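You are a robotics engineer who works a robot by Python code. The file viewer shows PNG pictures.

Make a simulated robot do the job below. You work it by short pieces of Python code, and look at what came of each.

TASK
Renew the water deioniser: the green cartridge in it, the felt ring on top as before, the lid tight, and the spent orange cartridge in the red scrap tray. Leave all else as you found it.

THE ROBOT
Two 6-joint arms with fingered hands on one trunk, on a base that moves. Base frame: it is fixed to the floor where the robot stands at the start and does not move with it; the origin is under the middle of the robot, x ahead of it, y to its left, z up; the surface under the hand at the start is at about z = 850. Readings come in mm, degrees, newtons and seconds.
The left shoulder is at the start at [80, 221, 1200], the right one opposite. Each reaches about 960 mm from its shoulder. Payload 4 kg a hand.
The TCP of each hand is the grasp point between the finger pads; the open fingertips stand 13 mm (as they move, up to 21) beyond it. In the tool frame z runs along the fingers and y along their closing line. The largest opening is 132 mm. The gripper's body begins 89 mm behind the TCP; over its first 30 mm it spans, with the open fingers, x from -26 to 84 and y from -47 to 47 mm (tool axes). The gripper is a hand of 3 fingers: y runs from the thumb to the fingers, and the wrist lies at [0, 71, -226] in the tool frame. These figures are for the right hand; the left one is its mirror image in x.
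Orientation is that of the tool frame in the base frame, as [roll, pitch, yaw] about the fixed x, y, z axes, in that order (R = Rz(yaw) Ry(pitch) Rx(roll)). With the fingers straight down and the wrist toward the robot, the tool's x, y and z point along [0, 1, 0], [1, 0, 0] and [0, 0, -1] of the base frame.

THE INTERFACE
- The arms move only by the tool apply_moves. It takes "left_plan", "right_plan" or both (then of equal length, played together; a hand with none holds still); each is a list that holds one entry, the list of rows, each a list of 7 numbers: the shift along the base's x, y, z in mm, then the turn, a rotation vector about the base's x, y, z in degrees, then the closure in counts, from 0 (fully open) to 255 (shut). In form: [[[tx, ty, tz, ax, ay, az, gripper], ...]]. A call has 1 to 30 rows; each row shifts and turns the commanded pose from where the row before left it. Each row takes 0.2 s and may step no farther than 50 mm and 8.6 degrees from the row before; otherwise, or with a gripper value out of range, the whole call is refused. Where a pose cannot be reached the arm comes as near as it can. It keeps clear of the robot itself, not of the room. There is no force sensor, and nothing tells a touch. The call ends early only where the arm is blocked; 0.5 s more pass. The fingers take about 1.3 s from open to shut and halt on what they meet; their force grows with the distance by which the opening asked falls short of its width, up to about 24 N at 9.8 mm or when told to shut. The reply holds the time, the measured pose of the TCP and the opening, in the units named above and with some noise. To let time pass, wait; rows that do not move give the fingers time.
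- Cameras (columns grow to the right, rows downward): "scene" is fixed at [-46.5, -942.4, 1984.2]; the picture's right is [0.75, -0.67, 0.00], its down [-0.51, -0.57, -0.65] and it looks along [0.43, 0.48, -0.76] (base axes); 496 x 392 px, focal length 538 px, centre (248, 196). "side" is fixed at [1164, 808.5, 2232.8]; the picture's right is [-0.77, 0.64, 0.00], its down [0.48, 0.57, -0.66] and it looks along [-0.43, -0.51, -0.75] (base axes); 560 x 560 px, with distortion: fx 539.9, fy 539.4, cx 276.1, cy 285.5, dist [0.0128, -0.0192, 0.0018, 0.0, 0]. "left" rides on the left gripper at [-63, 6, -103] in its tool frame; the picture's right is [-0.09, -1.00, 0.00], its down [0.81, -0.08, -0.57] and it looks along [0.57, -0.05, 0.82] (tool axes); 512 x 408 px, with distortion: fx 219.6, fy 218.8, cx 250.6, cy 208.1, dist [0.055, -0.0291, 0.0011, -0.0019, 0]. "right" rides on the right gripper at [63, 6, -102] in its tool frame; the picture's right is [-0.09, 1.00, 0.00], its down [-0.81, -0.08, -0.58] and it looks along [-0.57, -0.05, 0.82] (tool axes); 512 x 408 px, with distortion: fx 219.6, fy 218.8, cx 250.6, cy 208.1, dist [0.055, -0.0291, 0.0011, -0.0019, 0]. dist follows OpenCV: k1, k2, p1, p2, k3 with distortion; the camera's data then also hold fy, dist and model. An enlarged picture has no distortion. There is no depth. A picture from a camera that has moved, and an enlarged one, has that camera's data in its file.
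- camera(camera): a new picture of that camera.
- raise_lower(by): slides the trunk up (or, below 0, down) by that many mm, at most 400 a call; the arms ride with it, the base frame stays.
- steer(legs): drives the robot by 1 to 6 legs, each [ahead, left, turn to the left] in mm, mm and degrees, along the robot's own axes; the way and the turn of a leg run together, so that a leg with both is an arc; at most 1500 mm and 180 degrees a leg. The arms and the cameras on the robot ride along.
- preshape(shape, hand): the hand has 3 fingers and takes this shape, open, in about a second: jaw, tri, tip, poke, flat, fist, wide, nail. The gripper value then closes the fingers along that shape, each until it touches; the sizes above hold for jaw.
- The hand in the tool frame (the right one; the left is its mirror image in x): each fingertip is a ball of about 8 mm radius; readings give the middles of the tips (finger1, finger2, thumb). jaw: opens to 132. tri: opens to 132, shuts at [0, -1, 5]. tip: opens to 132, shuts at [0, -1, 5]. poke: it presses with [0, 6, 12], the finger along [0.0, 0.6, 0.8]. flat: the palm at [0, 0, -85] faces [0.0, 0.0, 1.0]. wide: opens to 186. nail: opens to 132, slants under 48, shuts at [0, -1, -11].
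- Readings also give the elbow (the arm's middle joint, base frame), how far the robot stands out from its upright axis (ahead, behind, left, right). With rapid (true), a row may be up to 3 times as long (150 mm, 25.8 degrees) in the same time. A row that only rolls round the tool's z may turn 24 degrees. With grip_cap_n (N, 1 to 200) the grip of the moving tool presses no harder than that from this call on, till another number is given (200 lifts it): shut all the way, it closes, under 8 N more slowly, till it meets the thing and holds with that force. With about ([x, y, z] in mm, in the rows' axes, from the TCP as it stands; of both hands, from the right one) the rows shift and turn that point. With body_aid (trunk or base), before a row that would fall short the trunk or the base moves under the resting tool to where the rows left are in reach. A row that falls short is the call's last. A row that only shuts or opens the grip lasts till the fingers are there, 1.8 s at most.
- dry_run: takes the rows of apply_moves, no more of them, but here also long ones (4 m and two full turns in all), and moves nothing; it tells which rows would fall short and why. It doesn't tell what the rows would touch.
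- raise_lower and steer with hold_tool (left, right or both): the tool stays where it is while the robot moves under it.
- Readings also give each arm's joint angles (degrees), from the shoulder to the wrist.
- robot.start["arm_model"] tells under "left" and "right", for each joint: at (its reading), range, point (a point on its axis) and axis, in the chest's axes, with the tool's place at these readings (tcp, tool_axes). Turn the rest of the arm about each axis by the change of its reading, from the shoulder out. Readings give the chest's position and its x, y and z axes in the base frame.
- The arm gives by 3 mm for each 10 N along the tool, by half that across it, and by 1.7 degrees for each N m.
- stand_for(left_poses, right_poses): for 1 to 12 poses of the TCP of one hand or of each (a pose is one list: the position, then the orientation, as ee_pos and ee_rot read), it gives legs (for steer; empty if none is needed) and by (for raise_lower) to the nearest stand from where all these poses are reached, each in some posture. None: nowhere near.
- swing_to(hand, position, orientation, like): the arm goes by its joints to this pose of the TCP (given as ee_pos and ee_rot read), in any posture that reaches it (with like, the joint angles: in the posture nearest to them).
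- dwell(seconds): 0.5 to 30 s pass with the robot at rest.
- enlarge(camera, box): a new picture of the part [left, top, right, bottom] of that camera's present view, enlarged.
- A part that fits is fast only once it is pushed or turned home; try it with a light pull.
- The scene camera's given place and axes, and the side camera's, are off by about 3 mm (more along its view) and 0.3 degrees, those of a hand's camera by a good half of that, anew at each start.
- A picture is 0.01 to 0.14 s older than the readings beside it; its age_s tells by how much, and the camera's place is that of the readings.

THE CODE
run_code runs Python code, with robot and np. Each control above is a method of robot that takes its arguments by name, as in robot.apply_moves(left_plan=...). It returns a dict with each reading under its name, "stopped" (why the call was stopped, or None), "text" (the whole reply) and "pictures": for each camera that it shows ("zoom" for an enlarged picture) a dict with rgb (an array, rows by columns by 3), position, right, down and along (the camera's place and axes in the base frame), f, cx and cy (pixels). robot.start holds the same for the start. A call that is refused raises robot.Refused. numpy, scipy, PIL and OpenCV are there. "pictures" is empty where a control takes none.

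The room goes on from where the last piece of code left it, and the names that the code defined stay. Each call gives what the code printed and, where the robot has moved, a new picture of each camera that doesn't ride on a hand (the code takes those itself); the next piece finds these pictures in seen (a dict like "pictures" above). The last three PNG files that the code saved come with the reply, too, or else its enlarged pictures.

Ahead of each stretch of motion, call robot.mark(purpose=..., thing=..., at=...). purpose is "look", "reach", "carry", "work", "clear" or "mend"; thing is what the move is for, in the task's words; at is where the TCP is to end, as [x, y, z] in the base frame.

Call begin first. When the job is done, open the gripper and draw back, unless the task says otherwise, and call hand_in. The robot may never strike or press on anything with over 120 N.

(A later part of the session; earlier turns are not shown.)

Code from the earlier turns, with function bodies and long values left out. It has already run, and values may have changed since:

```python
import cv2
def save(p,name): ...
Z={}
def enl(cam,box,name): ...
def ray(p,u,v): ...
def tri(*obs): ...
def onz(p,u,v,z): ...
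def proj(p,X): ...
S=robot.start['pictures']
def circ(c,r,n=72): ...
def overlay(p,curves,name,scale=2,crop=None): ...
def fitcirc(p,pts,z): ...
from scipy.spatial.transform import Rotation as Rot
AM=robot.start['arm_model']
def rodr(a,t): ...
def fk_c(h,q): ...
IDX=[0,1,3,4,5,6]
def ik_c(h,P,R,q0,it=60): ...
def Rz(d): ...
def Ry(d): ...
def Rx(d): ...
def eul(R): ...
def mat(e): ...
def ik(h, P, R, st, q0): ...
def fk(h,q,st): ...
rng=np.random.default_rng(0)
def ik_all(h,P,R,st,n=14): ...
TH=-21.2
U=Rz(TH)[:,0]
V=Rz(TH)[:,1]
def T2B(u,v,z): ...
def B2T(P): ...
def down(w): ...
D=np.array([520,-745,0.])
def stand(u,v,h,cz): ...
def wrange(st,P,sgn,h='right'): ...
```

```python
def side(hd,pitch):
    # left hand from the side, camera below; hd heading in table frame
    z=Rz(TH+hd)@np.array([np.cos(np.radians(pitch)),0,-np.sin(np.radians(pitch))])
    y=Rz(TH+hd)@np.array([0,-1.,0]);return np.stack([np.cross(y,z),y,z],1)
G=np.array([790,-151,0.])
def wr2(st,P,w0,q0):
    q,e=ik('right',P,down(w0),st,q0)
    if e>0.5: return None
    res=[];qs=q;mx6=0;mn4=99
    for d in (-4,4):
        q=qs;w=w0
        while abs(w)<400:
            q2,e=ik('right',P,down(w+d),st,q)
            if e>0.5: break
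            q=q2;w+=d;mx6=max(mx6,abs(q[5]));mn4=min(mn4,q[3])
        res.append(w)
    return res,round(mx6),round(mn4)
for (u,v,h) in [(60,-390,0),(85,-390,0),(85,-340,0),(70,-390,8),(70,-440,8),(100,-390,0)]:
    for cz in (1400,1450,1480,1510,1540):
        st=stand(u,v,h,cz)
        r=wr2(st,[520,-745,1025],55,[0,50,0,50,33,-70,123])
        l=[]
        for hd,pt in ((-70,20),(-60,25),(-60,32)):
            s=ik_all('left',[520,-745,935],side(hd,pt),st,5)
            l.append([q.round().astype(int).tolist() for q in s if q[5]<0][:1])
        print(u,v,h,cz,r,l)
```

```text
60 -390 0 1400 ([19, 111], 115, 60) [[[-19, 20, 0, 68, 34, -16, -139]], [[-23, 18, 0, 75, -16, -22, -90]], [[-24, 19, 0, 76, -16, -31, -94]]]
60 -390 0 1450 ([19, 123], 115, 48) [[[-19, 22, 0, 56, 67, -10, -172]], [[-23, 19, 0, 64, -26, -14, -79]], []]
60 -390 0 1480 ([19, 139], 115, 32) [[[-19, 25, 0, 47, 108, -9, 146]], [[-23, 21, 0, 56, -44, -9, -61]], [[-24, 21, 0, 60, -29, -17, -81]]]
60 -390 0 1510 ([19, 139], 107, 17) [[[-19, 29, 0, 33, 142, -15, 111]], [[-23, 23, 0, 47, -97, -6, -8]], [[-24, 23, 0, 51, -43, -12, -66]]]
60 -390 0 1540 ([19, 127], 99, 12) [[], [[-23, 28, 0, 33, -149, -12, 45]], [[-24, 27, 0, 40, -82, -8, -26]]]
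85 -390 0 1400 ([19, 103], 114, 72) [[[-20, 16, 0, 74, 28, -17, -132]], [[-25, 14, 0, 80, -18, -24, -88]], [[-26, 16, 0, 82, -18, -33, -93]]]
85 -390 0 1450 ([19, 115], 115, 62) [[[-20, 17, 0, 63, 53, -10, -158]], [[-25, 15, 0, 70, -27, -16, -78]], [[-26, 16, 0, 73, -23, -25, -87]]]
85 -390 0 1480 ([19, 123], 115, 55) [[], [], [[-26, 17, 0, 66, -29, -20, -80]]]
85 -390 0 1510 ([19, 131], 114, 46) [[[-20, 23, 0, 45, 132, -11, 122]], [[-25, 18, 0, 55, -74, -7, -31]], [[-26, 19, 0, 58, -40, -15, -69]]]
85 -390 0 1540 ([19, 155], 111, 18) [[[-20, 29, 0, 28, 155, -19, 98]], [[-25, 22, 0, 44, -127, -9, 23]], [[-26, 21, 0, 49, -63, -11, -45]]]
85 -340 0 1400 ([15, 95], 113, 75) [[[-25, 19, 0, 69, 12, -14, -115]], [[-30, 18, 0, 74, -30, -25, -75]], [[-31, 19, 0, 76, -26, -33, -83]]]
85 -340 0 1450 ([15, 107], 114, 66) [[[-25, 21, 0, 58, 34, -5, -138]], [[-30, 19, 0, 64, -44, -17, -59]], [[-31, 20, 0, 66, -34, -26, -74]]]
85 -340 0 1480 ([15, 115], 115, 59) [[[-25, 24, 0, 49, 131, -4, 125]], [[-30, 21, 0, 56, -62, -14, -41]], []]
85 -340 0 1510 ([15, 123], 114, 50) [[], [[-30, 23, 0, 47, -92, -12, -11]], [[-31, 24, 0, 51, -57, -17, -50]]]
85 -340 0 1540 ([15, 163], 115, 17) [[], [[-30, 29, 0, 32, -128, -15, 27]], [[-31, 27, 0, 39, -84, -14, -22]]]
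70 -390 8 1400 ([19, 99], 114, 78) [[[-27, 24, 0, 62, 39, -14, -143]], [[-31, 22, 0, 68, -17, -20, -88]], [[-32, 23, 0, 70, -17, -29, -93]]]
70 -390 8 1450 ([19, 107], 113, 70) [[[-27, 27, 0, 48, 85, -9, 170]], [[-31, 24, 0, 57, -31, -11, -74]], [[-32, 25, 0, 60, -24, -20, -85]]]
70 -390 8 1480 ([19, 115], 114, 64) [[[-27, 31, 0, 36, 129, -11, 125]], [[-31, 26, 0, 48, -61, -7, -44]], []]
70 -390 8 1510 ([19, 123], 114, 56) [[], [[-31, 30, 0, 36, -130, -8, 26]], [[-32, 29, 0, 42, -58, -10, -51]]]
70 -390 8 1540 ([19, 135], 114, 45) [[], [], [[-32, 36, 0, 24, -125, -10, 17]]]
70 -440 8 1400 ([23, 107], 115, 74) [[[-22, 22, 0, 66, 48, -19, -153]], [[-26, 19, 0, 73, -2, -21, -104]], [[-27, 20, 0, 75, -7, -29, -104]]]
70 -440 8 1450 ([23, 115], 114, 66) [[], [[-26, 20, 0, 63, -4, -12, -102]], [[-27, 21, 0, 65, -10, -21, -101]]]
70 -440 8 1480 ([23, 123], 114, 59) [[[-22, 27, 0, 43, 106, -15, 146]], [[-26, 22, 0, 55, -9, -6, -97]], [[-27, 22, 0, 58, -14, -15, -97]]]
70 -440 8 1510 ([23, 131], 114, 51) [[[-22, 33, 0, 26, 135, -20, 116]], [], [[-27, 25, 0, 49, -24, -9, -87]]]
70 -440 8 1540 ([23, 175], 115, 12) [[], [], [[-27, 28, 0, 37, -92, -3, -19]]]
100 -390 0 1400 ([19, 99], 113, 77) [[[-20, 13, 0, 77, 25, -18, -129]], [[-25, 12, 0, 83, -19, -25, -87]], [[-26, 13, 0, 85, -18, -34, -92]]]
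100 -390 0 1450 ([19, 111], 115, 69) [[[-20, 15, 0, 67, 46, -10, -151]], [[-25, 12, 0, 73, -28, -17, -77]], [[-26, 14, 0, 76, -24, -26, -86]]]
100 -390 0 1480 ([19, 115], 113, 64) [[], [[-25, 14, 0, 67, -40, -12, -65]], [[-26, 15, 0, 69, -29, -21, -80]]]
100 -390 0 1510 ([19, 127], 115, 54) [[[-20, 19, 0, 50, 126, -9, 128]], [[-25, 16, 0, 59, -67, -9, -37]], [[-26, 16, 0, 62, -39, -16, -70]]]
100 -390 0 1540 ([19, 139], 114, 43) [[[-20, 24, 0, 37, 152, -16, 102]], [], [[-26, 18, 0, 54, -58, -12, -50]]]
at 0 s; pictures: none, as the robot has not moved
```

```python
from scipy.spatial.transform import Slerp
from scipy.interpolate import PchipInterpolator
print('towel',B2T(tri((Z['c3'],378,285),(S['scene'],137,85))[0]),B2T(tri((Z['c3'],460,262),(S['scene'],114,89))[0]),'rack',B2T(tri((Z['c3'],153,272),(S['scene'],192,82))[0]))
ST=stand(35,-390,0,1420)
print(wr2(ST,[520,-745,1025],55,[0,50,0,50,33,-70,123]))
def show(h,P,R,st,lab=''):
    print(lab,[q.round().astype(int).tolist() for q in ik_all(h,P,R,st,8)])
for cz in (1380,1420):
    st=stand(35,-390,0,cz);print(cz,wr2(st,[520,-745,1025],55,[0,50,0,50,33,-70,123]))
    show('left',[520,-745,932],side(-65,22),st,'hold')
    for w in (-55,10):
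        show('left',[520,-745,1005],down(w),st,'cart w%d'%w)
        show('left',[520,-745,1180],down(w),st,'cart up')
    show('left',[790,-151,995],down(-10),st,'green')
    show('left',[481,-408,995],down(-35),st,'tray')
    show('right',[520,-745,1150],down(24),st,'pre lid')
    show('right',[520,-745,1120],down(110),st,'lid up')
st0=(1.8,-0.6,0,1420)
def rel(P,R,sa,sb):
    # pose that, carried from stand sa to stand sb, is (P,R)
    M=Rz(sa[2]-sb[2]);return M@(np.array(P,float)-[sb[0],sb[1],0])+[sa[0],sa[1],0],M@R
PR,RR=rel([520,-745,1150],down(24),ST,st0)
show('right',PR,RR,st0,'ready')
qa=np.array(AM['right']['at']);qb=[q for q in ik_all('right',PR,RR,st0,12) if q[5]<0][0]
for s in np.linspace(0,1,9):
    p,R,pts,_=fk('right',qa+(qb-qa)*s,st0);print(B2T(p).round(),B2T(pts[5]).round(),B2T(pts[3]).round())
```

```text
towel [432.49178364 405.3309106  992.1       ] [366.7201173  407.59981056 994.3       ] rack [ 585.85408527  347.58227913 1002.7       ]
([19, 127], 114, 36)
1380 ([19, 115], 115, 49)
hold [[-20, 22, 0, 69, 9, -18, -114]]
cart w-55 [[-25, 53, 0, 51, -160, 69, -31], [-25, 53, 0, 51, 20, -69, 149]]
cart up [[-25, 64, 0, 58, 19, -87, 155], [-25, 64, 0, 58, -161, 87, -25]]
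cart w10 [[-32, 55, 0, 47, -27, -72, -137], [-32, 55, 0, 47, 153, 72, 43]]
cart up [[-32, 66, 0, 55, -25, -89, -145], [-32, 66, 0, 55, 155, 89, 35]]
green [[28, 61, 0, 34, -154, 64, -43], [28, 61, 0, 34, 26, -64, 137]]
tray [[0, 16, 0, 114, 22, -95, 154], [0, 16, 0, 114, -158, 95, -26]]
pre lid [[-7, 49, 0, 85, 11, -95, 168]]
lid up []
1420 ([19, 127], 114, 36)
hold [[-20, 23, 0, 60, 14, -11, -120]]
cart w-55 [[-25, 52, 0, 46, 21, -64, 147], [-25, 52, 0, 46, -159, 64, -33]]
cart up [[-25, 61, 0, 58, -161, 84, -26], [-25, 61, 0, 58, 19, -84, 154]]
cart w10 [[-32, 54, 0, 42, 152, 67, 46]]
cart up [[-32, 62, 0, 55, -25, -86, -144], [-32, 62, 0, 55, 155, 86, 36]]
green [[28, 63, 0, 22, 29, -56, 132]]
tray [[0, 13, 0, 111, 22, -89, 151], [0, 13, 0, 111, -158, 89, -29]]
pre lid [[-7, 46, 0, 84, 11, -91, 167]]
lid up []
ready []
Traceback (most recent call last):
  File "code10", line 25, in <module>
    qa=np.array(AM['right']['at']);qb=[q for q in ik_all('right',PR,RR,st0,12) if q[5]<0][0]
                                      ~~~~~~~~~~~~~~~~~~~~~~~~~~~~~~~~~~~~~~~~~~~~~~~~~~~^^^
IndexError: list index out of range
at 0 s; pictures: none, as the robot has not moved
```

```python
ST=stand(35,-390,0,1410);st0=(1.8,-0.6,0,1410)
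def sd_cyl(P,c,r,z0,z1):
    a=np.hypot(P[:,0]-c[0],P[:,1]-c[1])-r;b=np.maximum(z0-P[:,2],P[:,2]-z1)
    return np.where((a>0)&(b>0),np.hypot(a,b),np.maximum(a,b))
def sd_box(P,lo,hi):
    d=np.maximum(np.array(lo)-P,P-np.array(hi));return np.linalg.norm(np.maximum(d,0),axis=1)+np.minimum(d.max(1),0)
def sd_sign(P):
    poly=np.array([[410,850],[600,850],[563,1112]],np.float32)
    a=np.array([-cv2.pointPolygonTest(poly,(float(p[0]),float(p[2])),True) for p in P]);b=np.maximum(-865-P[:,1],P[:,1]+437)
    return np.where((a>0)&(b>0),np.hypot(a,b),np.maximum(a,b))
OBS=dict(table=lambda P:sd_box(P,(304,-1330,820),(896,461,850)),wall=lambda P:900-P[:,0],endwall=lambda P:P[:,1]+1335,sign=sd_sign,
 can=lambda P:sd_cyl(P,(728,-729),83,850,1026),jug=lambda P:sd_cyl(P,(374,-262),55,850,962),
 red=lambda P:sd_cyl(P,(596,-206),150,850,880),green=lambda P:sd_cyl(P,(791,145),27,850,1024),
 towels=lambda P:sd_box(P,(320,220,850),(470,450,998)),rack=lambda P:sd_cyl(P,(586,348),80,850,1008),
 deio=lambda P:np.minimum(sd_cyl(P,(754,-506),40,850,1075),sd_cyl(P,(754,-506),75,850,866)))
def body(h,q,st,op=132):
    p,R,pts,axs=fk(h,q,st);s=1 if h=='right' else -1;o=op/2+9
    loc=[((12,o,5),10),((-12,o,5),10),((0,-o,4),10),((12,o-10,-45),13),((-12,o-10,-45),13),((0,-o+10,-45),13),((0,20,-110),36),((0,-15,-110),34),((s*66,6,-106),22),((0,25,-165),42)]
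    C=[p+R@np.array(l) for l,r in loc];r=[r for l,r in loc]
    C.append(pts[5]);r.append(68)
    for t in (0.25,0.5,0.75): C.append(pts[5]+(pts[3]-pts[5])*t);r.append(52)
    C.append(pts[3]);r.append(80)
    return np.array(C),np.array(r)
def clear(h,qs,sts,op=132,skip=()):
    best={}
    if not isinstance(sts,list): sts=[sts]*len(qs)
    for i,(q,st) in enumerate(zip(qs,sts)):
        C,r=body(h,q,st,op);P=B2T(C)
        for k,f in OBS.items():
            if k in skip: continue
            d=f(P)-r;j=d.argmin()
            if k not in best or d[j]<best[k][0]: best[k]=(round(float(d[j])),i,int(j))
    return dict(sorted(best.items(),key=lambda kv:kv[1][0])[:4])
PR,RR=rel([520,-745,1150],down(26),ST,st0)
qb,e=ik('right',PR,RR,st0,[-7,46,0,84,11,-91,160]);print(PR,eul(RR),qb.round(),e)
qa=np.array(AM['right']['at'])
qs=[qa+(qb-qa)*s for s in np.linspace(0,1,13)]
for q in qs:
    p,R,pts,_=fk('right',q,st0);print(B2T(p).round(),B2T(pts[5]).round(),B2T(pts[3]).round())
print(clear('right',qs,st0))
```

```text
[  105.53461453 -1257.67883227  1150.        ] [-180.     0.  -106.4] [ 92.  87.   0.   2.  30. -76. 101.] 288.9273641018474
[ 405. -787. 1460.] [ 470. -762. 1686.] [ 316. -477. 1570.]
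[ 380. -861. 1460.] [ 466. -775. 1662.] [ 314. -484. 1559.]
[ 365. -926. 1474.] [ 462. -786. 1638.] [ 312. -490. 1547.]
[ 365. -979. 1495.] [ 457. -797. 1614.] [ 310. -496. 1536.]
[  381. -1020.  1512.] [ 451. -807. 1589.] [ 307. -501. 1525.]
[  412. -1046.  1518.] [ 445. -816. 1564.] [ 304. -507. 1513.]
[  450. -1058.  1505.] [ 439. -825. 1539.] [ 301. -511. 1502.]
[  489. -1057.  1470.] [ 431. -832. 1514.] [ 298. -516. 1490.]
[  518. -1043.  1416.] [ 424. -839. 1489.] [ 294. -520. 1478.]
[  529. -1016.  1347.] [ 416. -844. 1464.] [ 290. -524. 1466.]
[ 517. -977. 1273.] [ 407. -849. 1438.] [ 286. -527. 1454.]
[ 483. -930. 1206.] [ 398. -852. 1413.] [ 282. -530. 1442.]
[ 429. -876. 1155.] [ 389. -855. 1387.] [ 277. -532. 1430.]
{'sign': (58, 12, 2), 'can': (208, 12, 2), 'endwall': (231, 6, 2), 'table': (281, 12, 2)}
at 0 s; pictures: none, as the robot has not moved
```

```python
PR,RR=rel([520,-745,1150],down(26),st0,ST)
qb,e=ik('right',PR,RR,st0,[-7,46,0,84,11,-91,160]);print(PR,eul(RR),qb.round(),e)
qs=[qa+(qb-qa)*s for s in np.linspace(0,1,13)]
p0=fk('right',qa,st0)[0]
for q in qs:
    p,R,pts,_=fk('right',q,st0);d=(PR-p0)/np.linalg.norm(PR-p0);print(B2T(p).round(),B2T(pts[5]).round(),B2T(pts[3]).round(),np.linalg.norm(np.cross(p-p0,d)).round())
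print(clear('right',qs,st0))
def path(keys,step=40,ang=7.5,ease=True,nmin=1):
    # smooth path through key poses [(P,R),...]; returns poses after each row
    Ps=np.array([k[0] for k in keys],float);Rs=Rot.from_matrix(np.array([k[1] for k in keys]))
    rv=(Rs*Rs[0].inv()).as_rotvec()
    seg=[max(np.linalg.norm(Ps[i+1]-Ps[i])/step,np.degrees((Rs[i+1]*Rs[i].inv()).magnitude())/ang,1e-3) for i in range(len(keys)-1)]
    t=np.r_[0,np.cumsum(seg)];tt=np.linspace(0,t[-1],600)
    P=PchipInterpolator(t,Ps)(tt);R=Rot.from_rotvec(PchipInterpolator(t,rv)(tt))*Rs[0]
    ds=np.maximum(np.linalg.norm(np.diff(P,axis=0),axis=1)/step,np.degrees((R[1:]*R[:-1].inv()).magnitude())/ang)+1e-9
    s=np.r_[0,np.cumsum(ds)];n=max(int(np.ceil(s[-1]+(1.1 if ease else 0))),nmin)
    w=np.ones(n)
    if ease and n>2: w[0]=0.55;w[-1]=0.35
    f=np.interp(np.cumsum(w)/w.sum()*s[-1],s,tt)
    P=PchipInterpolator(t,Ps)(f);R=(Rot.from_rotvec(PchipInterpolator(t,rv)(f))*Rs[0]).as_matrix()
    return list(zip(P,R))
def rows_of(start,poses,g):
    out=[];P,R=start
    gs=np.broadcast_to(g,len(poses))
    for (P2,R2),gg in zip(poses,gs):
        out.append([*map(float,np.array(P2)-P),*map(float,np.degrees(Rot.from_matrix(R2@R.T).as_rotvec())),float(gg)]);P,R=np.array(P2),R2
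    return out
def simq(h,poses,st,q0):
    qs=[];q=np.array(q0,float);em=0
    for P,R in poses:
        q,e=ik(h,P,R,st,q);qs.append(q);em=max(em,e)
    return np.array(qs),round(em,1)
qL=np.array(AM['left']['at']);pL,RL,_,_=fk('left',qL,st0)
PL,RLr=rel(T2B(650,-270,1110),side(-65,25),st0,ST);print(PL,B2T(PL))
pp=path([(pL,RL),(np.array([575,500,1120.]),Slerp([0,1],Rot.from_matrix([RL,RLr]))(0.45).as_matrix()),(PL,RLr)])
qs,e=simq('left',pp,st0,qL);print(len(pp),e);print(qs.round());print(clear('left',qs,st0))
sts=[]
for s in np.linspace(0,1,15):
    sts.append((st0[0]+(ST[0]-st0[0])*s+18*4*s*(1-s)*U[0],st0[1]+(ST[1]-st0[1])*s+18*4*s*(1-s)*U[1],TH*s,1410))
print('drive',clear('left',[qs[-1]]*15,sts),clear('right',[qb]*15,sts))
```

```text
[ 721.01868134 -117.13645546 1150.        ] [180.   0. -64.] [ -7.  47.   0.  84.  12. -92. 166.] 0.0007403317067902253
[ 405. -787. 1460.] [ 470. -762. 1686.] [ 316. -477. 1570.] 0.0
[ 486. -846. 1468.] [ 550. -725. 1661.] [ 362. -464. 1538.] 95.0
[ 593. -867. 1503.] [ 623. -674. 1635.] [ 404. -442. 1505.] 207.0
[ 716. -837. 1548.] [ 687. -611. 1609.] [ 442. -411. 1472.] 327.0
[ 841. -752. 1587.] [ 740. -538. 1581.] [ 474. -374. 1438.] 438.0
[ 947. -618. 1602.] [ 780. -457. 1554.] [ 498. -331. 1403.] 518.0
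[1020. -453. 1586.] [ 806. -372. 1526.] [ 513. -284. 1369.] 552.0
[1051. -280. 1538.] [ 818. -283. 1499.] [ 519. -235. 1335.] 533.0
[1038. -121. 1462.] [ 814. -196. 1472.] [ 515. -187. 1302.] 466.0
[ 988.    5. 1373.] [ 796. -111. 1446.] [ 502. -141. 1270.] 364.0
[ 911.   91. 1283.] [ 764.  -32. 1421.] [ 480.  -99. 1239.] 242.0
[ 817.  137. 1206.] [ 720.   39. 1398.] [ 452.  -63. 1209.] 118.0
[ 715.  152. 1150.] [ 667.  100. 1376.] [ 417.  -35. 1181.] 0.0
{'wall': (-176, 7, 2), 'green': (118, 12, 2), 'rack': (193, 12, 2), 'jug': (201, 12, 14)}
[ 616.8  119.4 1110. ] [ 531.87934692  334.36949669 1110.        ]
21 0.0
[[  41.   34.    0.   78.  -29. -110.  -47.]
 [  40.   31.    0.   86.  -28. -109.  -54.]
 [  40.   29.    0.   93.  -27. -108.  -59.]
 [  39.   27.    0.   99.  -25. -107.  -65.]
 [  39.   25.    0.  104.  -22. -106.  -69.]
 [  38.   23.    0.  109.  -19. -104.  -74.]
 [  38.   22.    0.  113.  -15. -102.  -78.]
 [  37.   20.    0.  116.  -11.  -99.  -82.]
 [  37.   18.    0.  119.   -7.  -96.  -85.]
 [  36.   15.    0.  121.   -3.  -92.  -89.]
 [  35.   13.    0.  122.    1.  -88.  -93.]
 [  34.   11.    0.  123.    5.  -84.  -97.]
 [  32.    9.    0.  124.    9.  -81. -101.]
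 [  30.    8.    0.  124.   13.  -77. -106.]
 [  27.    7.    0.  124.   17.  -74. -110.]
 [  24.    6.    0.  124.   20.  -71. -115.]
 [  21.    5.    0.  123.   24.  -68. -119.]
 [  17.    5.    0.  122.   27.  -66. -124.]
 [  13.    6.    0.  120.   30.  -63. -129.]
 [   9.    7.    0.  118.   32.  -61. -133.]
 [   8.    7.    0.  117.   33.  -61. -135.]]
{'towels': (75, 20, 8), 'rack': (90, 19, 2), 'table': (223, 20, 8), 'green': (291, 20, 2)}
drive {'rack': (70, 3, 8), 'towels': (75, 1, 8), 'jug': (90, 14, 14), 'green': (117, 6, 2)} {'wall': (59, 10, 2), 'deio': (62, 13, 0), 'sign': (69, 10, 14), 'green': (112, 1, 2)}
at 0 s; pictures: none, as the robot has not moved
```

```python
for u in (20,35,50):
  for cz in (1390,1410,1430,1450,1470):
    st=stand(u,-390,0,cz)
    l=[ik('left',[790,-151,995],down(55),st,[20,60,0,30,-25,-60,-135]),ik('left',[520,-745,1000],down(0),st,[-30,55,0,45,-25,-70,-140]),ik('left',[520,-745,932],side(-65,22),st,[-20,22,0,69,9,-18,-114])]
    print(u,cz,wr2(st,[520,-745,1025],-55,[-14,54,0,58,146,89,53]),wr2(st,[520,-745,1100],-55,[-14,54,0,58,146,89,53]),[(q[[3,5]].round().tolist(),round(e)) for q,e in l])
```

```text
20 1390 ([-115, -15], 113, 18) ([-87, -15], 114, 52) [([14.0, -52.0], 0), ([42.0, -64.0], 0), ([63.0, -15.0], 0)]
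20 1410 ([-111, -15], 110, 17) ([-91, -15], 114, 48) [([2.0, -43.0], 5), ([39.0, -61.0], 0), ([58.0, -11.0], 0)]
20 1430 ([-107, -15], 106, 14) ([-99, -15], 115, 42) [([22.0, -53.0], 13), ([35.0, -58.0], 0), ([53.0, -7.0], 0)]
20 1450 ([-99, -15], 102, 23) ([-103, -15], 114, 36) [([30.0, -54.0], 16), ([30.0, -54.0], 0), ([47.0, -4.0], 0)]
20 1470 ([-95, -15], 97, 20) ([-115, -15], 112, 14) [([30.0, -53.0], 23), ([20.0, -48.0], 0), ([21.0, -22.0], 346)]
35 1390 ([-99, -15], 115, 46) ([-83, -15], 115, 60) [([34.0, -61.0], 0), ([49.0, -67.0], 0), ([67.0, -16.0], 0)]
35 1410 ([-103, -15], 114, 41) ([-87, -15], 115, 57) [([30.0, -58.0], 0), ([47.0, -65.0], 0), ([63.0, -13.0], 0)]
35 1430 ([-123, -15], 114, 12) ([-91, -15], 115, 54) [([23.0, -53.0], 0), ([44.0, -62.0], 0), ([58.0, -9.0], 0)]
35 1450 ([-115, -15], 109, 18) ([-95, -15], 115, 50) [([10.0, -45.0], 4), ([40.0, -58.0], 0), ([52.0, -5.0], 0)]
35 1470 ([-107, -15], 105, 23) ([-99, -15], 114, 46) [([2.0, -40.0], 13), ([35.0, -55.0], 0), ([46.0, -3.0], 61)]
50 1390 ([-91, -15], 114, 57) ([-79, -15], 115, 67) [([44.0, -65.0], 0), ([55.0, -70.0], 0), ([71.0, -17.0], 0)]
50 1410 ([-95, -15], 114, 53) ([-79, -15], 113, 66) [([41.0, -62.0], 0), ([53.0, -68.0], 0), ([67.0, -14.0], 0)]
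50 1430 ([-103, -15], 115, 47) ([-83, -15], 114, 63) [([37.0, -59.0], 0), ([50.0, -65.0], 0), ([62.0, -10.0], 0)]
50 1450 ([-111, -15], 115, 38) ([-87, -15], 114, 60) [([31.0, -55.0], 0), ([47.0, -62.0], 0), ([57.0, -6.0], 0)]
50 1470 ([-123, -15], 112, 21) ([-91, -15], 114, 57) [([23.0, -50.0], 0), ([43.0, -58.0], 0), ([51.0, -3.0], 0)]
at 0 s; pictures: none, as the robot has not moved
```

```python
ST=stand(40,-390,0,1430);st0=(1.8,-0.6,0,1430)
PR,RR=rel([520,-745,1150],down(-65),st0,ST)
qR=np.array(AM['right']['at']);pR,RR0,_,_=fk('right',qR,st0)
def sl(A,B,s): return Slerp([0,1],Rot.from_matrix([A,B]))(s).as_matrix()
pp=path([(pR,RR0),(np.array([400,-600,1320.]),sl(RR0,RR,0.5)),(PR,RR)],step=46)
qs,e=simq('right',pp,st0,qR);print(len(pp),e);print(qs.round());print(clear('right',qs,st0))
```

```text
24 994.7
[[ 81. 124.   0.   2. 140.  97.  91.]
 [ 67. 124.   0.   2. 116. 104. 172.]
 [ 70. 124.   0.   2.  62.  41. 172.]
 [ 58. 124.   0.   2.  93. 115. 172.]
 [ 60. 124.   0.   2.  83.  40. 172.]
 [ 49. 124.   0.   2.  86. 115. 172.]
 [ 51. 124.   0.   2.  87.  42. 172.]
 [ 40. 124.   0.   2.  87. 115. 172.]
 [ 41. 124.   0.   2.  80.  45. 172.]
 [ 31. 124.   0.   2.  95. 114. 172.]
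 [ 30. 124.   0.   2.  67.  50. 172.]
 [ 21. 124.   0.   2. 107. 110. 172.]
 [ 20. 124.   0.   2.  54.  62. 172.]
 [ 11. 124.   0.   2. 118.  97. 172.]
 [  9. 124.   0.   2.  49.  82. 172.]
 [  3. 124.   0.   2. 122.  78. 172.]
 [ -2. 124.   0.   2.  53. 106. 172.]
 [ -5. 124.   0.   2. 114.  56. 172.]
 [-12. 124.   0.   2.  74. 115. 172.]
 [-11. 124.   0.   2.  84.  45. 172.]
 [-20. 124.   0.   2. 103. 112. 172.]
 [-18. 124.   0.   2.  51.  65. 172.]
 [-24. 124.   0.   2. 122.  86. 172.]
 [-25. 124.   0.   2.  50. 103. 172.]]
{'wall': (-50, 17, 2), 'endwall': (475, 0, 2), 'sign': (514, 6, 14), 'deio': (615, 6, 14)}
at 0 s; pictures: none, as the robot has not moved
```

```python
def rd(r):
    global last
    last=r
    print('t',r['time'],'stopped',r['stopped'])
    for h in ('left','right'):
        print(h,np.round(r[h+'_ee_pos'],1),np.round(r[h+'_ee_rot'],1),'op',r[h+'_opening'],'q',np.round(r[h+'_joint angles']).astype(int).tolist())
    print('base',r['robot x, y, heading'],'chest',r['chest position'])
def cur(h): return np.array(last[h+'_ee_pos'],float),mat(last[h+'_ee_rot'])
def curq(h): return np.array(last[h+'_joint angles'],float)
def curst():
    c=last['chest position'];a=np.array(last['chest axes'])[0]
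    return (c[0],c[1],np.degrees(np.arctan2(a[1],a[0])),c[2])
robot.mark(purpose='reach',thing='deioniser lid',at=[520,-745,1022])
r=robot.raise_lower(by=230);rd(r)
st0=curst()
PR,RR=rel([520,-745,1150],down(-65),st0,ST)
pR,RR0=cur('right')
ppR=path([(pR,RR0),(np.array([400,-600,1320.]),sl(RR0,RR,0.5)),(PR,RR)],step=46)
q0=curq('right');q0[3]=30;q0[1]=97
qs,e=simq('right',ppR,st0,q0);print(len(ppR),e);print(qs.round());print(clear('right',qs,st0))
d=robot.dry_run(right_plan=[rows_of(cur('right'),ppR,0)]);print(d['text'])
```

```text
t 3.4 stopped None
left [532.3 685.1 999.9] [159.3 -20.3  93.6] op 131.9 q [41, 35, 0, 74, -29, -110, -44]
right [  96.1 -883.6 1476.1] [-1.798e+02 -1.000e-01  9.000e+01] op 131.9 q [83, 109, 0, 8, 136, 115, 77]
base [2.4, -1.5, 0.1] chest [2.6, -2.7, 1429.1]
24 100.3
[[ 81.  94.   0.  37. 129. 115.  63.]
 [ 77.  86.   0.  54. 125. 115.  54.]
 [ 73.  80.   0.  66. 123. 115.  46.]
 [ 69.  75.   0.  75. 121. 115.  41.]
 [ 65.  71.   0.  82. 120. 115.  36.]
 [ 61.  67.   0.  89. 119. 115.  33.]
 [ 56.  64.   0.  94. 119. 115.  30.]
 [ 52.  61.   0.  99. 118. 115.  28.]
 [ 47.  58.   0. 102. 118. 115.  27.]
 [ 42.  55.   0. 105. 118. 115.  27.]
 [ 37.  53.   0. 107. 118. 115.  27.]
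 [ 32.  51.   0. 109. 119. 115.  28.]
 [ 26.  49.   0. 109. 120. 115.  30.]
 [ 22.  47.   0. 109. 122. 115.  32.]
 [ 17.  46.   0. 108. 123. 115.  35.]
 [ 12.  45.   0. 106. 125. 115.  38.]
 [  8.  44.   0. 104. 127. 115.  41.]
 [  3.  44.   0. 101. 129. 115.  45.]
 [ -1.  44.   0.  97. 131. 115.  48.]
 [ -4.  45.   0.  92. 133. 115.  51.]
 [ -8.  46.   0.  87. 135. 115.  54.]
 [-11.  48.   0.  80. 136. 113.  57.]
 [-14.  51.   0.  73. 138. 110.  61.]
 [-15.  52.   0.  70. 138. 108.  62.]]
{'green': (115, 23, 2), 'wall': (124, 23, 2), 'sign': (135, 8, 14), 'rack': (149, 23, 1)}
right hand would fall short: row 1, 2, 3, 4, 5, 6, 7, 8, 9, 10, 11, 12, 13, 14, 15, 16, 17, 18, 19, 20, 21, 22, 23, 24 (row 1: joint 3 at its end (1 is at the shoulder); short by 21.0 mm and 3.0 degrees; another posture of the arm reaches the last pose; with body_aid the robot looks for a place from which the rows are in reach)
right fingertips at the last pose, as now bent (base frame): [[673.0, -54.0, 1148.0], [695.0, -44.0, 1148.0], [746.0, -184.0, 1149.0]]
at 3 s; pictures: scene, side
```

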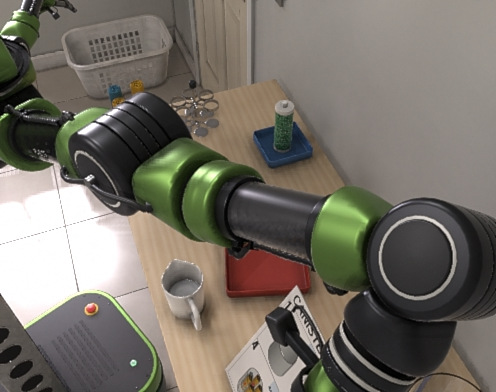

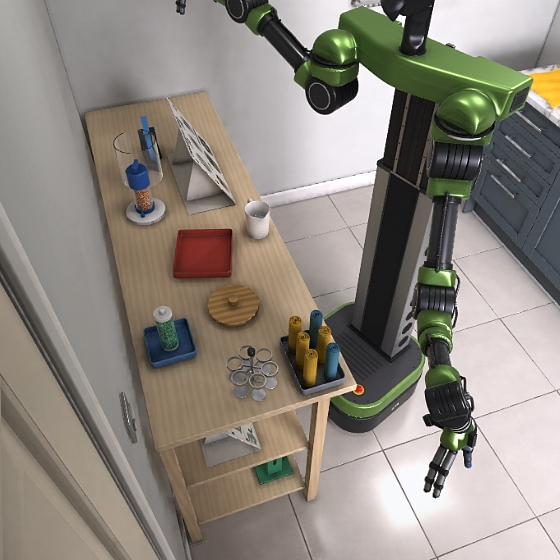

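```python
qa=curq('right');qb,e=ik('right',PR,RR,st0,[-15,52,0,70,138,108,62]);print(qb.round(),e,PR,eul(RR))
qs=[qa+(qb-qa)*s for s in np.linspace(0,1,11)];p0=cur('right')[0]
for q in qs:
    p,R,pts,_=fk('right',q,st0);d=(PR-p0)/np.linalg.norm(PR-p0);print(B2T(p).round(),B2T(pts[5]).round(),np.linalg.norm(np.cross(p-p0,d)).round())
print(clear('right',qs,st0))
pL,RL=cur('left')
PL,RLr=rel(T2B(655,-270,1105),side(-65,25),st0,ST)
ppL=path([(pL,RL),(np.array([575,480,1115.]),sl(RL,RLr,0.42)),(PL,RLr)],step=46,ang=8.2)
qs,e=simq('left',ppL,st0,curq('left'));print(len(ppL),e,qs[-1].round(),clear('left',qs,st0))
d=robot.dry_run(left_plan=[rows_of(cur('left'),ppL,0)]);print(d['text'])
print(last['chest axes'],st0)
```

```text
[-15.  52.   0.  70. 138. 108.  62.] 0.0399380348339908 [ 716.81868134 -119.23645546 1150.        ] [-180.    0. -155.]
[ 406. -789. 1479.] [ 472. -764. 1705.] 4.0
[ 516. -749. 1448.] [ 575. -712. 1673.] 90.0
[ 617. -686. 1414.] [ 667. -638. 1641.] 166.0
[ 703. -604. 1381.] [ 742. -547. 1607.] 223.0
[ 772. -506. 1346.] [ 798. -442. 1572.] 258.0
[ 819. -396. 1312.] [ 832. -328. 1538.] 269.0
[ 842. -279. 1277.] [ 842. -210. 1504.] 256.0
[ 842. -162. 1244.] [ 828.  -94. 1470.] 220.0
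[ 819.  -48. 1211.] [ 792.   16. 1437.] 163.0
[ 775.   57. 1180.] [ 735.  114. 1406.] 88.0
[ 711.  148. 1150.] [ 660.  197. 1376.] 0.0
{'wall': (-10, 6, 10), 'green': (115, 10, 2), 'rack': (149, 10, 1), 'towels': (223, 10, 0)}
19 0.0 [   8.    6.    0.  115.   34.  -57. -138.] {'towels': (70, 18, 8), 'rack': (84, 16, 2), 'table': (218, 18, 8), 'green': (288, 18, 2)}
every row is in reach
left fingertips at the last pose, as now bent (base frame): [[549.0, 87.0, 1092.0], [554.0, 78.0, 1113.0], [686.0, 146.0, 1103.0]]
[[1.0, 0.0, -0.002], [0.0, 1.0, 0.0011], [0.002, -0.0011, 1.0]] (2.6, -2.7, np.float64(0.0), 1429.1)
at 3 s; pictures: scene, side
```

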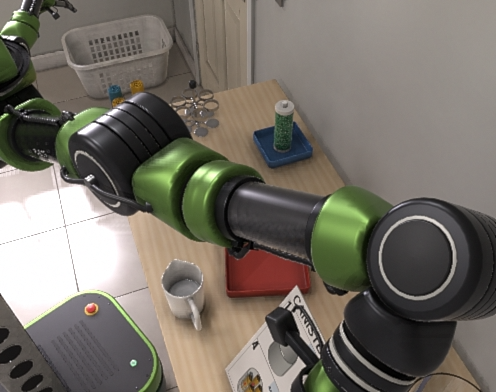

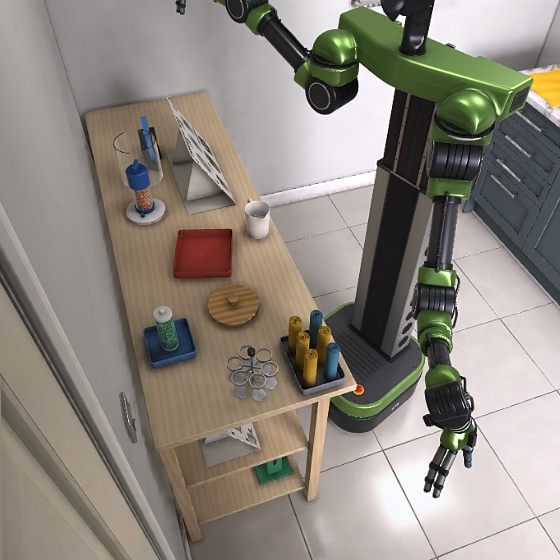

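```python
for (u,v,z,w) in [(660,-560,1190,-45),(620,-580,1210,-35),(600,-600,1220,-30),(640,-640,1200,-35)]:
    PR,RR=rel(T2B(u,v,z),down(w),st0,ST)
    qb,e=ik('right',PR,RR,st0,[-15,52,0,70,138,108,62])
    qs=[qa+(qb-qa)*s for s in np.linspace(0,1,15)];d=(PR-p0)/np.linalg.norm(PR-p0)
    dev=max(np.linalg.norm(np.cross(fk('right',q,st0)[0]-p0,d)) for q in qs)
    sts=[(st0[0]+(ST[0]-st0[0])*s+18*4*s*(1-s)*U[0],st0[1]+(ST[1]-st0[1])*s+18*4*s*(1-s)*U[1],TH*s,1429) for s in np.linspace(0,1,15)]
    print(u,v,z,w,qb.round(),round(e),round(dev),clear('right',qs,st0),clear('right',[qb]*15,sts))
```

```text
660 -560 1190 -45 [-11.  39.   0. 104. 144. 114.  33.] 0 266 {'wall': (38, 8, 10), 'jug': (186, 14, 14), 'green': (186, 14, 2), 'towels': (224, 14, 14)} {'sign': (71, 14, 0), 'deio': (101, 12, 2), 'jug': (122, 7, 14), 'wall': (148, 7, 2)}
620 -580 1210 -35 [ -9.  37.   0. 115. 150. 115.  22.] 12 267 {'wall': (60, 7, 10), 'jug': (166, 14, 14), 'sign': (215, 7, 14), 'red': (217, 14, 14)} {'sign': (83, 14, 0), 'jug': (110, 7, 14), 'deio': (127, 11, 2), 'wall': (168, 7, 2)}
600 -600 1220 -30 [ -6.  36.   0. 120. 154. 115.  16.] 25 265 {'wall': (73, 7, 10), 'jug': (155, 14, 14), 'sign': (207, 8, 14), 'red': (210, 14, 14)} {'sign': (88, 10, 14), 'jug': (106, 4, 14), 'deio': (144, 11, 2), 'wall': (173, 7, 2)}
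640 -640 1200 -35 [ -1.  37.   0. 112. 156. 113.  19.] 0 237 {'wall': (64, 8, 10), 'jug': (149, 14, 14), 'sign': (199, 8, 14), 'red': (207, 14, 14)} {'sign': (73, 14, 0), 'jug': (110, 4, 14), 'deio': (111, 10, 2), 'wall': (145, 5, 2)}
at 3 s; pictures: none, as the robot has not moved
```

```python
PR,RR=rel(T2B(645,-640,1195),down(-36),st0,ST)
qb,e=ik('right',PR,RR,st0,[-15,52,0,70,138,108,62]);print(qb.round(),e)
robot.mark(purpose='reach',thing='deioniser lid',at=[float(x) for x in PR])
r=robot.swing_to(hand='right',position=[float(x) for x in PR],orientation=[float(x) for x in eul(RR)],like=[float(x) for x in qb]);rd(r)
```

```text
[ -1.  37.   0. 111. 155. 112.  21.] 0.008159506240461533
Traceback (most recent call last):
  File "code18", line 5, in <module>
    r=robot.swing_to(hand='right',position=[float(x) for x in PR],orientation=[float(x) for x in eul(RR)],like=[float(x) for x in qb]);rd(r)
Refused: it found no way there; nothing moved
at 3 s; pictures: scene, side
```

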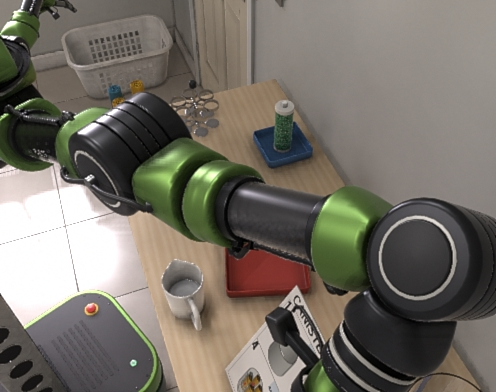

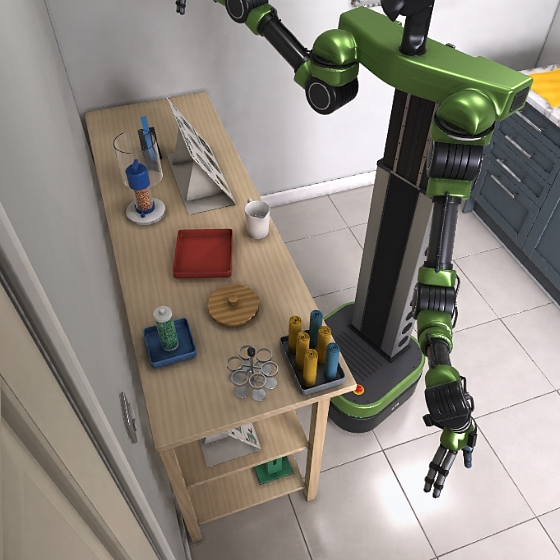

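```python
for (u,v,z,w) in [(630,-740,1210,-50),(610,-790,1220,-60),(640,-790,1215,-62),(600,-850,1230,-68)]:
    PR,RR=rel(T2B(u,v,z),down(w),st0,ST)
    qb,e=ik('right',PR,RR,st0,[-15,52,0,70,138,108,62])
    qs=[qa+(qb-qa)*s for s in np.linspace(0,1,15)];d=(PR-p0)/np.linalg.norm(PR-p0)
    dev=max(np.linalg.norm(np.cross(fk('right',q,st0)[0]-p0,d)) for q in qs)
    print(u,v,z,w,qb.round(),round(e),round(dev),clear('right',qs,st0),clear('right',[qb]*15,sts))
```

```text
630 -740 1210 -50 [  9.  39.   0. 110. 153. 114.  22.] 0 199 {'wall': (82, 8, 10), 'jug': (139, 14, 14), 'sign': (181, 9, 14), 'deio': (198, 10, 2)} {'sign': (70, 8, 14), 'jug': (119, 3, 14), 'deio': (121, 8, 2), 'wall': (138, 3, 2)}
610 -790 1220 -60 [ 15.  40.   0. 110. 149. 115.  23.] 7 183 {'wall': (95, 9, 10), 'jug': (137, 14, 14), 'sign': (173, 9, 14), 'deio': (195, 10, 2)} {'sign': (67, 7, 14), 'jug': (125, 3, 14), 'deio': (134, 6, 2), 'wall': (145, 1, 2)}
640 -790 1215 -62 [ 14.  42.   0. 104. 148. 113.  27.] 0 179 {'wall': (79, 9, 10), 'jug': (150, 14, 14), 'sign': (181, 9, 14), 'deio': (192, 10, 2)} {'sign': (64, 7, 14), 'wall': (124, 2, 2), 'deio': (126, 7, 2), 'jug': (136, 3, 14)}
600 -850 1230 -68 [ 21.  43.   0. 107. 148. 115.  24.] 6 160 {'wall': (104, 9, 10), 'jug': (144, 14, 14), 'sign': (164, 10, 14), 'deio': (187, 11, 2)} {'sign': (65, 6, 14), 'jug': (138, 2, 14), 'wall': (143, 0, 2), 'deio': (143, 4, 2)}
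at 3 s; pictures: none, as the robot has not moved
```

```python
PR,RR=rel(T2B(640,-780,1212),down(-58),st0,ST)
qb,e=ik('right',PR,RR,st0,[-15,52,0,70,138,108,62]);print(qb.round(),e)
robot.mark(purpose='reach',thing='deioniser lid',at=[float(x) for x in PR])
r=robot.swing_to(hand='right',position=[float(x) for x in PR],orientation=[float(x) for x in eul(RR)],like=[float(x) for x in qb]);rd(r)
if r['stopped'] is None:
    robot.mark(purpose='reach',thing='deioniser',at=[float(x) for x in PL])
    r=robot.apply_moves(left_plan=[rows_of(cur('left'),ppL,0)]);rd(r)
```

```text
[ 13.  41.   0. 105. 150. 113.  25.] 0.027096666844670155
Traceback (most recent call last):
  File "code20", line 5, in <module>
    r=robot.swing_to(hand='right',position=[float(x) for x in PR],orientation=[float(x) for x in eul(RR)],like=[float(x) for x in qb]);rd(r)
Refused: it found no way there; nothing moved
at 3 s; pictures: scene, side
```

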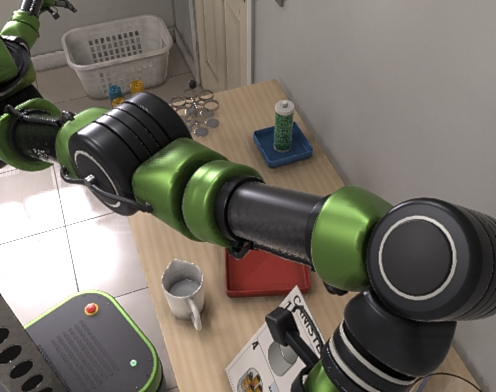

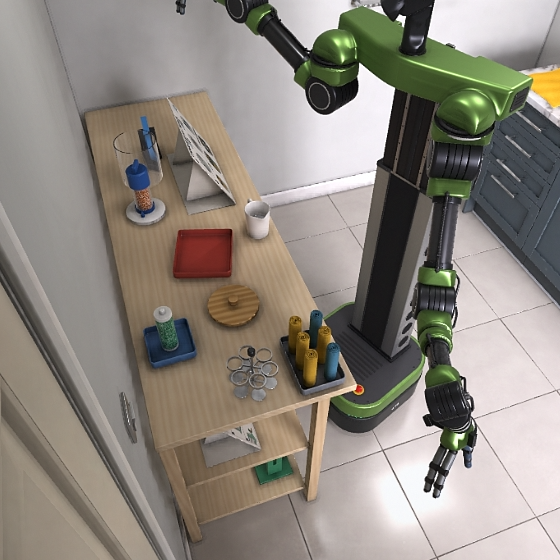

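```python
cands=[[14,42,0,98,148,100,30],[25,46,0,95,145,100,35],[35,52,0,88,143,100,42]]
for qc in cands:
    qc=np.array(qc,float);P,R,_,_=fk('right',qc,st0)
    qs=[qa+(qc-qa)*s for s in np.linspace(0,1,15)];d=(P-p0)/np.linalg.norm(P-p0)
    dev=max(np.linalg.norm(np.cross(fk('right',q,st0)[0]-p0,d)) for q in qs)
    print(qc,P.round(),B2T(fk('right',qc,ST)[0]).round(),round(dev),clear('right',qs,st0),clear('right',[qc]*15,sts))
```

```text
[ 14.  42.   0.  98. 148. 100.  30.] [ 650. -435. 1202.] [ 687. -822. 1202.] 174 {'wall': (55, 12, 2), 'jug': (148, 14, 14), 'sign': (179, 9, 14), 'deio': (185, 10, 2)} {'sign': (64, 7, 14), 'wall': (68, 2, 2), 'deio': (102, 8, 1), 'jug': (135, 3, 14)}
[ 25.  46.   0.  95. 145. 100.  35.] [ 614. -552. 1230.] [ 652. -939. 1231.] 137 {'wall': (76, 13, 2), 'jug': (159, 14, 14), 'sign': (162, 11, 14), 'deio': (180, 12, 2)} {'sign': (63, 6, 14), 'wall': (76, 0, 2), 'deio': (126, 6, 0), 'jug': (156, 2, 14)}
[ 35.  52.   0.  88. 143. 100.  42.] [ 573. -658. 1260.] [  611. -1045.  1261.] 105 {'wall': (96, 14, 2), 'sign': (151, 12, 14), 'deio': (184, 14, 2), 'jug': (190, 14, 14)} {'sign': (77, 4, 14), 'wall': (96, 0, 2), 'deio': (155, 3, 0), 'jug': (190, 0, 14)}
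at 3 s; pictures: none, as the robot has not moved
```

```python
for qc in [[16,41,0,101,148,103,29],[25,44,0,99,145,102,33],[35,52,0,88,143,100,42]]:
    qc=np.array(qc,float);P,R,_,_=fk('right',qc,st0)
    robot.mark(purpose='reach',thing='deioniser lid',at=[float(x) for x in P])
    try:
        r=robot.swing_to(hand='right',position=[float(x) for x in P],orientation=[float(x) for x in eul(R)],like=[float(x) for x in qc]);rd(r);print(P,eul(R));break
    except robot.Refused as ex: print(qc,ex)
```

```text
[ 16.  41.   0. 101. 148. 103.  29.] it found no way there; nothing moved
[ 25.  44.   0.  99. 145. 102.  33.] it found no way there; nothing moved
t 7.0 stopped None
left [533.  686.1 999.1] [159.1 -20.3  93.7] op 131.9 q [41, 35, 0, 74, -29, -110, -44]
right [ 573.3 -657.2 1259.1] [-170.3    9.1  177. ] op 131.9 q [35, 52, 0, 88, 143, 100, 42]
base [2.4, -1.5, 0.1] chest [5.2, -0.0, 1429.1]
[ 573.44156242 -657.50330505 1259.66141641] [-170.24576556    9.18009123  177.0311847 ]
at 7 s; pictures: scene, side
```

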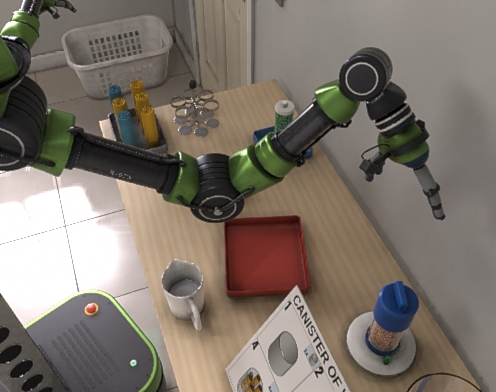

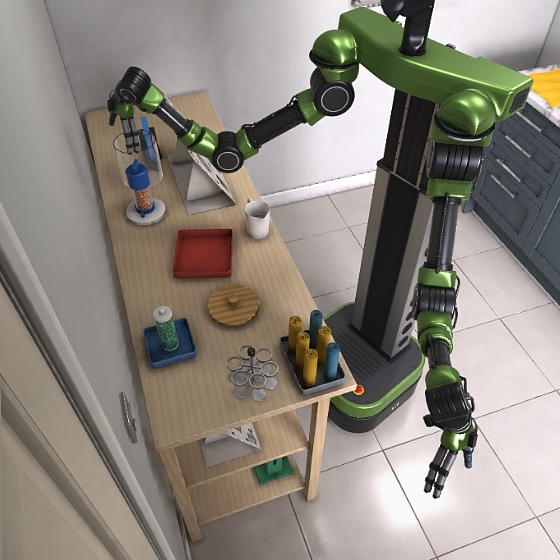

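```python
H={}
def cam(c,name):
    r=robot.camera(camera=c);p=r['pictures'][c];H[name]=p;save(p,name+'.png');return p
p=cam('right','h1')
print(proj(p,[[520,-745,1050],[520,-745,860]]))
st0=curst()
PP=np.array([525,-735,1170.]);RP=down(-68)
ppR=path([cur('right'),(PP,RP)],step=30)
qs,e=simq('right',ppR,st0,curq('right'));print(qs[-1].round(),e,clear('right',qs,st0))
q=qs[-1];qq=[]
for s_ in sts:
    q,e=ik('right',PP,RP,s_,q);qq.append(q);print(q.round(),round(e,1))
print(clear('right',qq,sts))
```

```text
[[193.78996897  39.586357  ]
 [229.96115018  20.33353936]]
[ 45.  53.   0.  71. 153.  93.  35.] 0.0 {'deio': (85, 5, 2), 'wall': (97, 0, 2), 'sign': (131, 5, 14), 'can': (157, 5, 2)}
[ 45.  53.   0.  71. 153.  93.  35.] 0.0
[ 41.  51.   0.  76. 152.  96.  36.] 0.0
[ 36.  49.   0.  80. 150.  99.  37.] 0.0
[ 32.  48.   0.  82. 149. 101.  38.] 0.0
[ 28.  47.   0.  84. 147. 103.  40.] 0.0
[ 23.  46.   0.  86. 145. 105.  41.] 0.0
[ 18.  45.   0.  87. 144. 107.  43.] 0.0
[ 14.  45.   0.  87. 142. 108.  45.] 0.0
[  9.  46.   0.  86. 141. 109.  47.] 0.0
[  5.  46.   0.  85. 140. 110.  49.] 0.0
[  0.  47.   0.  83. 139. 111.  52.] 0.0
[ -4.  49.   0.  80. 138. 112.  54.] 0.0
[ -8.  50.   0.  77. 137. 112.  57.] 0.0
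[-12.  52.   0.  73. 137. 112.  61.] 0.0
[-16.  55.   0.  68. 137. 111.  64.] 0.0
{'sign': (61, 7, 14), 'deio': (85, 14, 2), 'wall': (103, 0, 10), 'can': (157, 14, 2)}
at 7 s; pictures: h1.png
```

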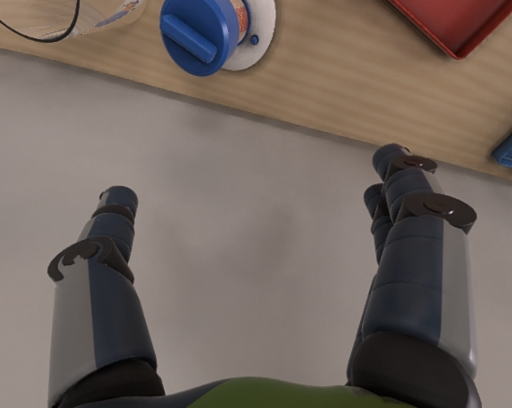

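```python
CMD={}
def go(left=None,right=None,gl=None,gr=None,**kw):
    # left/right: lists of poses; gl/gr closure per row
    n=max(len(left or []),len(right or []));a={}
    for h,pp,g in (('left',left,gl),('right',right,gr)):
        if not pp: continue
        g=list(np.broadcast_to(g,len(pp)));pp=list(pp)
        while len(pp)<n: pp.append(pp[-1]);g.append(g[-1])
        a[h]=(rows_of(CMD[h],pp,g),pp[-1])
    for k in range(0,n,30):
        r=robot.apply_moves(**{h+'_plan':[a[h][0][k:k+30]] for h in a},**kw)
        if r['stopped']: break
    for h in a: CMD[h]=(np.array(a[h][1][0],float),a[h][1][1])
    rd(r)
    for h in a:
        P,R=cur(h);print(h,'err',(P-CMD[h][0]).round(1),np.degrees(Rot.from_matrix(R@CMD[h][1].T).as_rotvec()).round(1))
    if r['stopped']: print(r['text'])
    return r
CMD['left']=cur('left');CMD['right']=cur('right')
PP=np.array([520,-745,1155.]);RP=down(-65)
ppL=path([CMD['left'],(np.array([575,480,1115.]),sl(RL,RLr,0.42)),(PL,RLr)],step=46,ang=8.2)
ppR=path([CMD['right'],(PP,RP)],step=30,nmin=12)
robot.mark(purpose='reach',thing='deioniser and its lid',at=[520,-745,1155])
r=go(left=ppL,right=ppR,gl=0,gr=0)
p=cam('right','h2')
```

```text
t 12.0 stopped None
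left [ 616.1  117.8 1103. ] [179.7 -64.8 -64.7] op 131.9 q [8, 5, 0, 115, 34, -57, -138]
right [ 519.7 -746.7 1155.4] [ 1.799e+02  1.000e-01 -1.762e+02] op 131.9 q [46, 52, 0, 71, 156, 90, 32]
base [2.4, -1.5, 0.1] chest [3.5, -1.7, 1429.3]
left err [-1.5  0.5 -2. ] [0.1 0.2 0. ]
right err [-0.3 -1.7  0.4] [ 0.1 -0.1  0. ]
at 12 s; pictures: scene, side, h2.png
```

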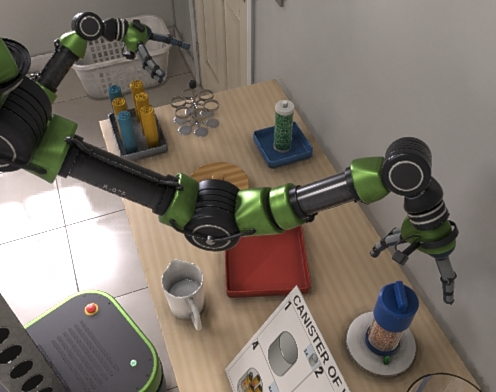

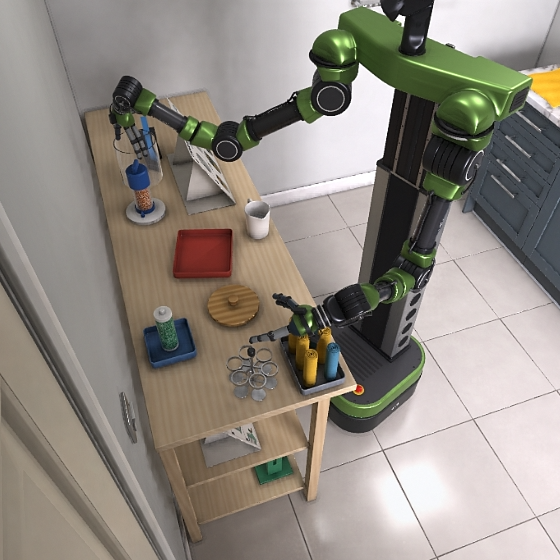

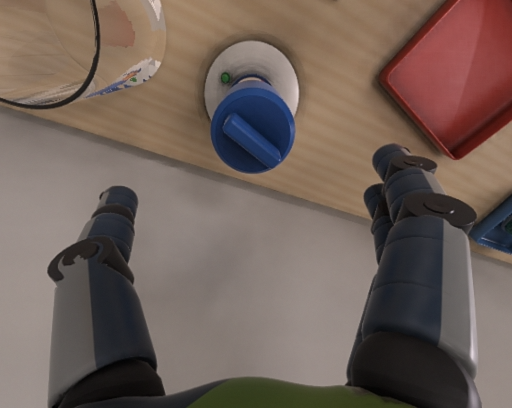

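```python
q=curq('right');qq=[]
for s_ in sts:
    q,e=ik('right',PP,RP,s_,q);qq.append(q)
print(qq[-1].round(),e,clear('right',qq,sts),clear('left',[curq('left')]*15,sts))
x,y,hh=last['robot x, y, heading'];th=TH-hh
dl=Rz(-hh-th/2)@np.array([ST[0]-x,ST[1]-y,0])/np.sinc(np.radians(th/2)/np.pi);print(dl,th,ST)
robot.mark(purpose='reach',thing='deioniser',at=[float(x) for x in T2B(655,-270,1105)])
r=robot.steer(legs=[[float(dl[0]),float(dl[1]),float(th)]],hold_tool='right');rd(r);print(r['text'][:400])
p=cam('right','h3');p=cam('left','h4')
```

```text
[-15.  52.   0.  70. 138. 109.  62.] 0.013203110720965241 {'sign': (62, 7, 14), 'deio': (73, 14, 1), 'wall': (104, 0, 2), 'can': (139, 0, 2)} {'rack': (66, 3, 8), 'towels': (71, 2, 8), 'jug': (104, 14, 14), 'green': (114, 6, 2)}
[ -35.6032869  -391.89195757    0.        ] -21.3 (np.float64(-103.74063028339552), np.float64(-378.07126527733345), -21.2, 1430)
t 20.7 stopped None
left [ 511.1 -491.2 1103.1] [179.8 -64.8 -86. ] op 131.9 q [8, 5, 0, 115, 34, -57, -138]
right [ 521.2 -746.4 1155.5] [ 1.799e+02 -1.000e-01 -1.761e+02] op 131.9 q [-16, 52, 0, 71, 138, 109, 61]
base [-107.4, -378.2, -21.3] chest [-102.5, -380.1, 1429.0]
time: 20.7
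left_ee_pos: [511.1, -491.2, 1103.1]
left_ee_rot: [179.8, -64.8, -86.0]
left_opening: 131.9
left_shape: jaw
left_fingertips: [[-11.7, 74.5, 5.2], [11.9, 74.6, 4.9], [0.4, -75.5, 4.0]]
left_joint angles: [7.9, 5.4, 0.0, 115.3, 34.3, -57.3, -137.5]
left_elbow: [118.2, -219.3, 1061.3]
right_ee_pos: [521.2, -746.4, 1155.5]
right_ee_rot: [179.9, -0.1, -176.1]
right_opening: 131.9
right_shape
at 21 s; pictures: scene, side, h3.png, h4.png
```

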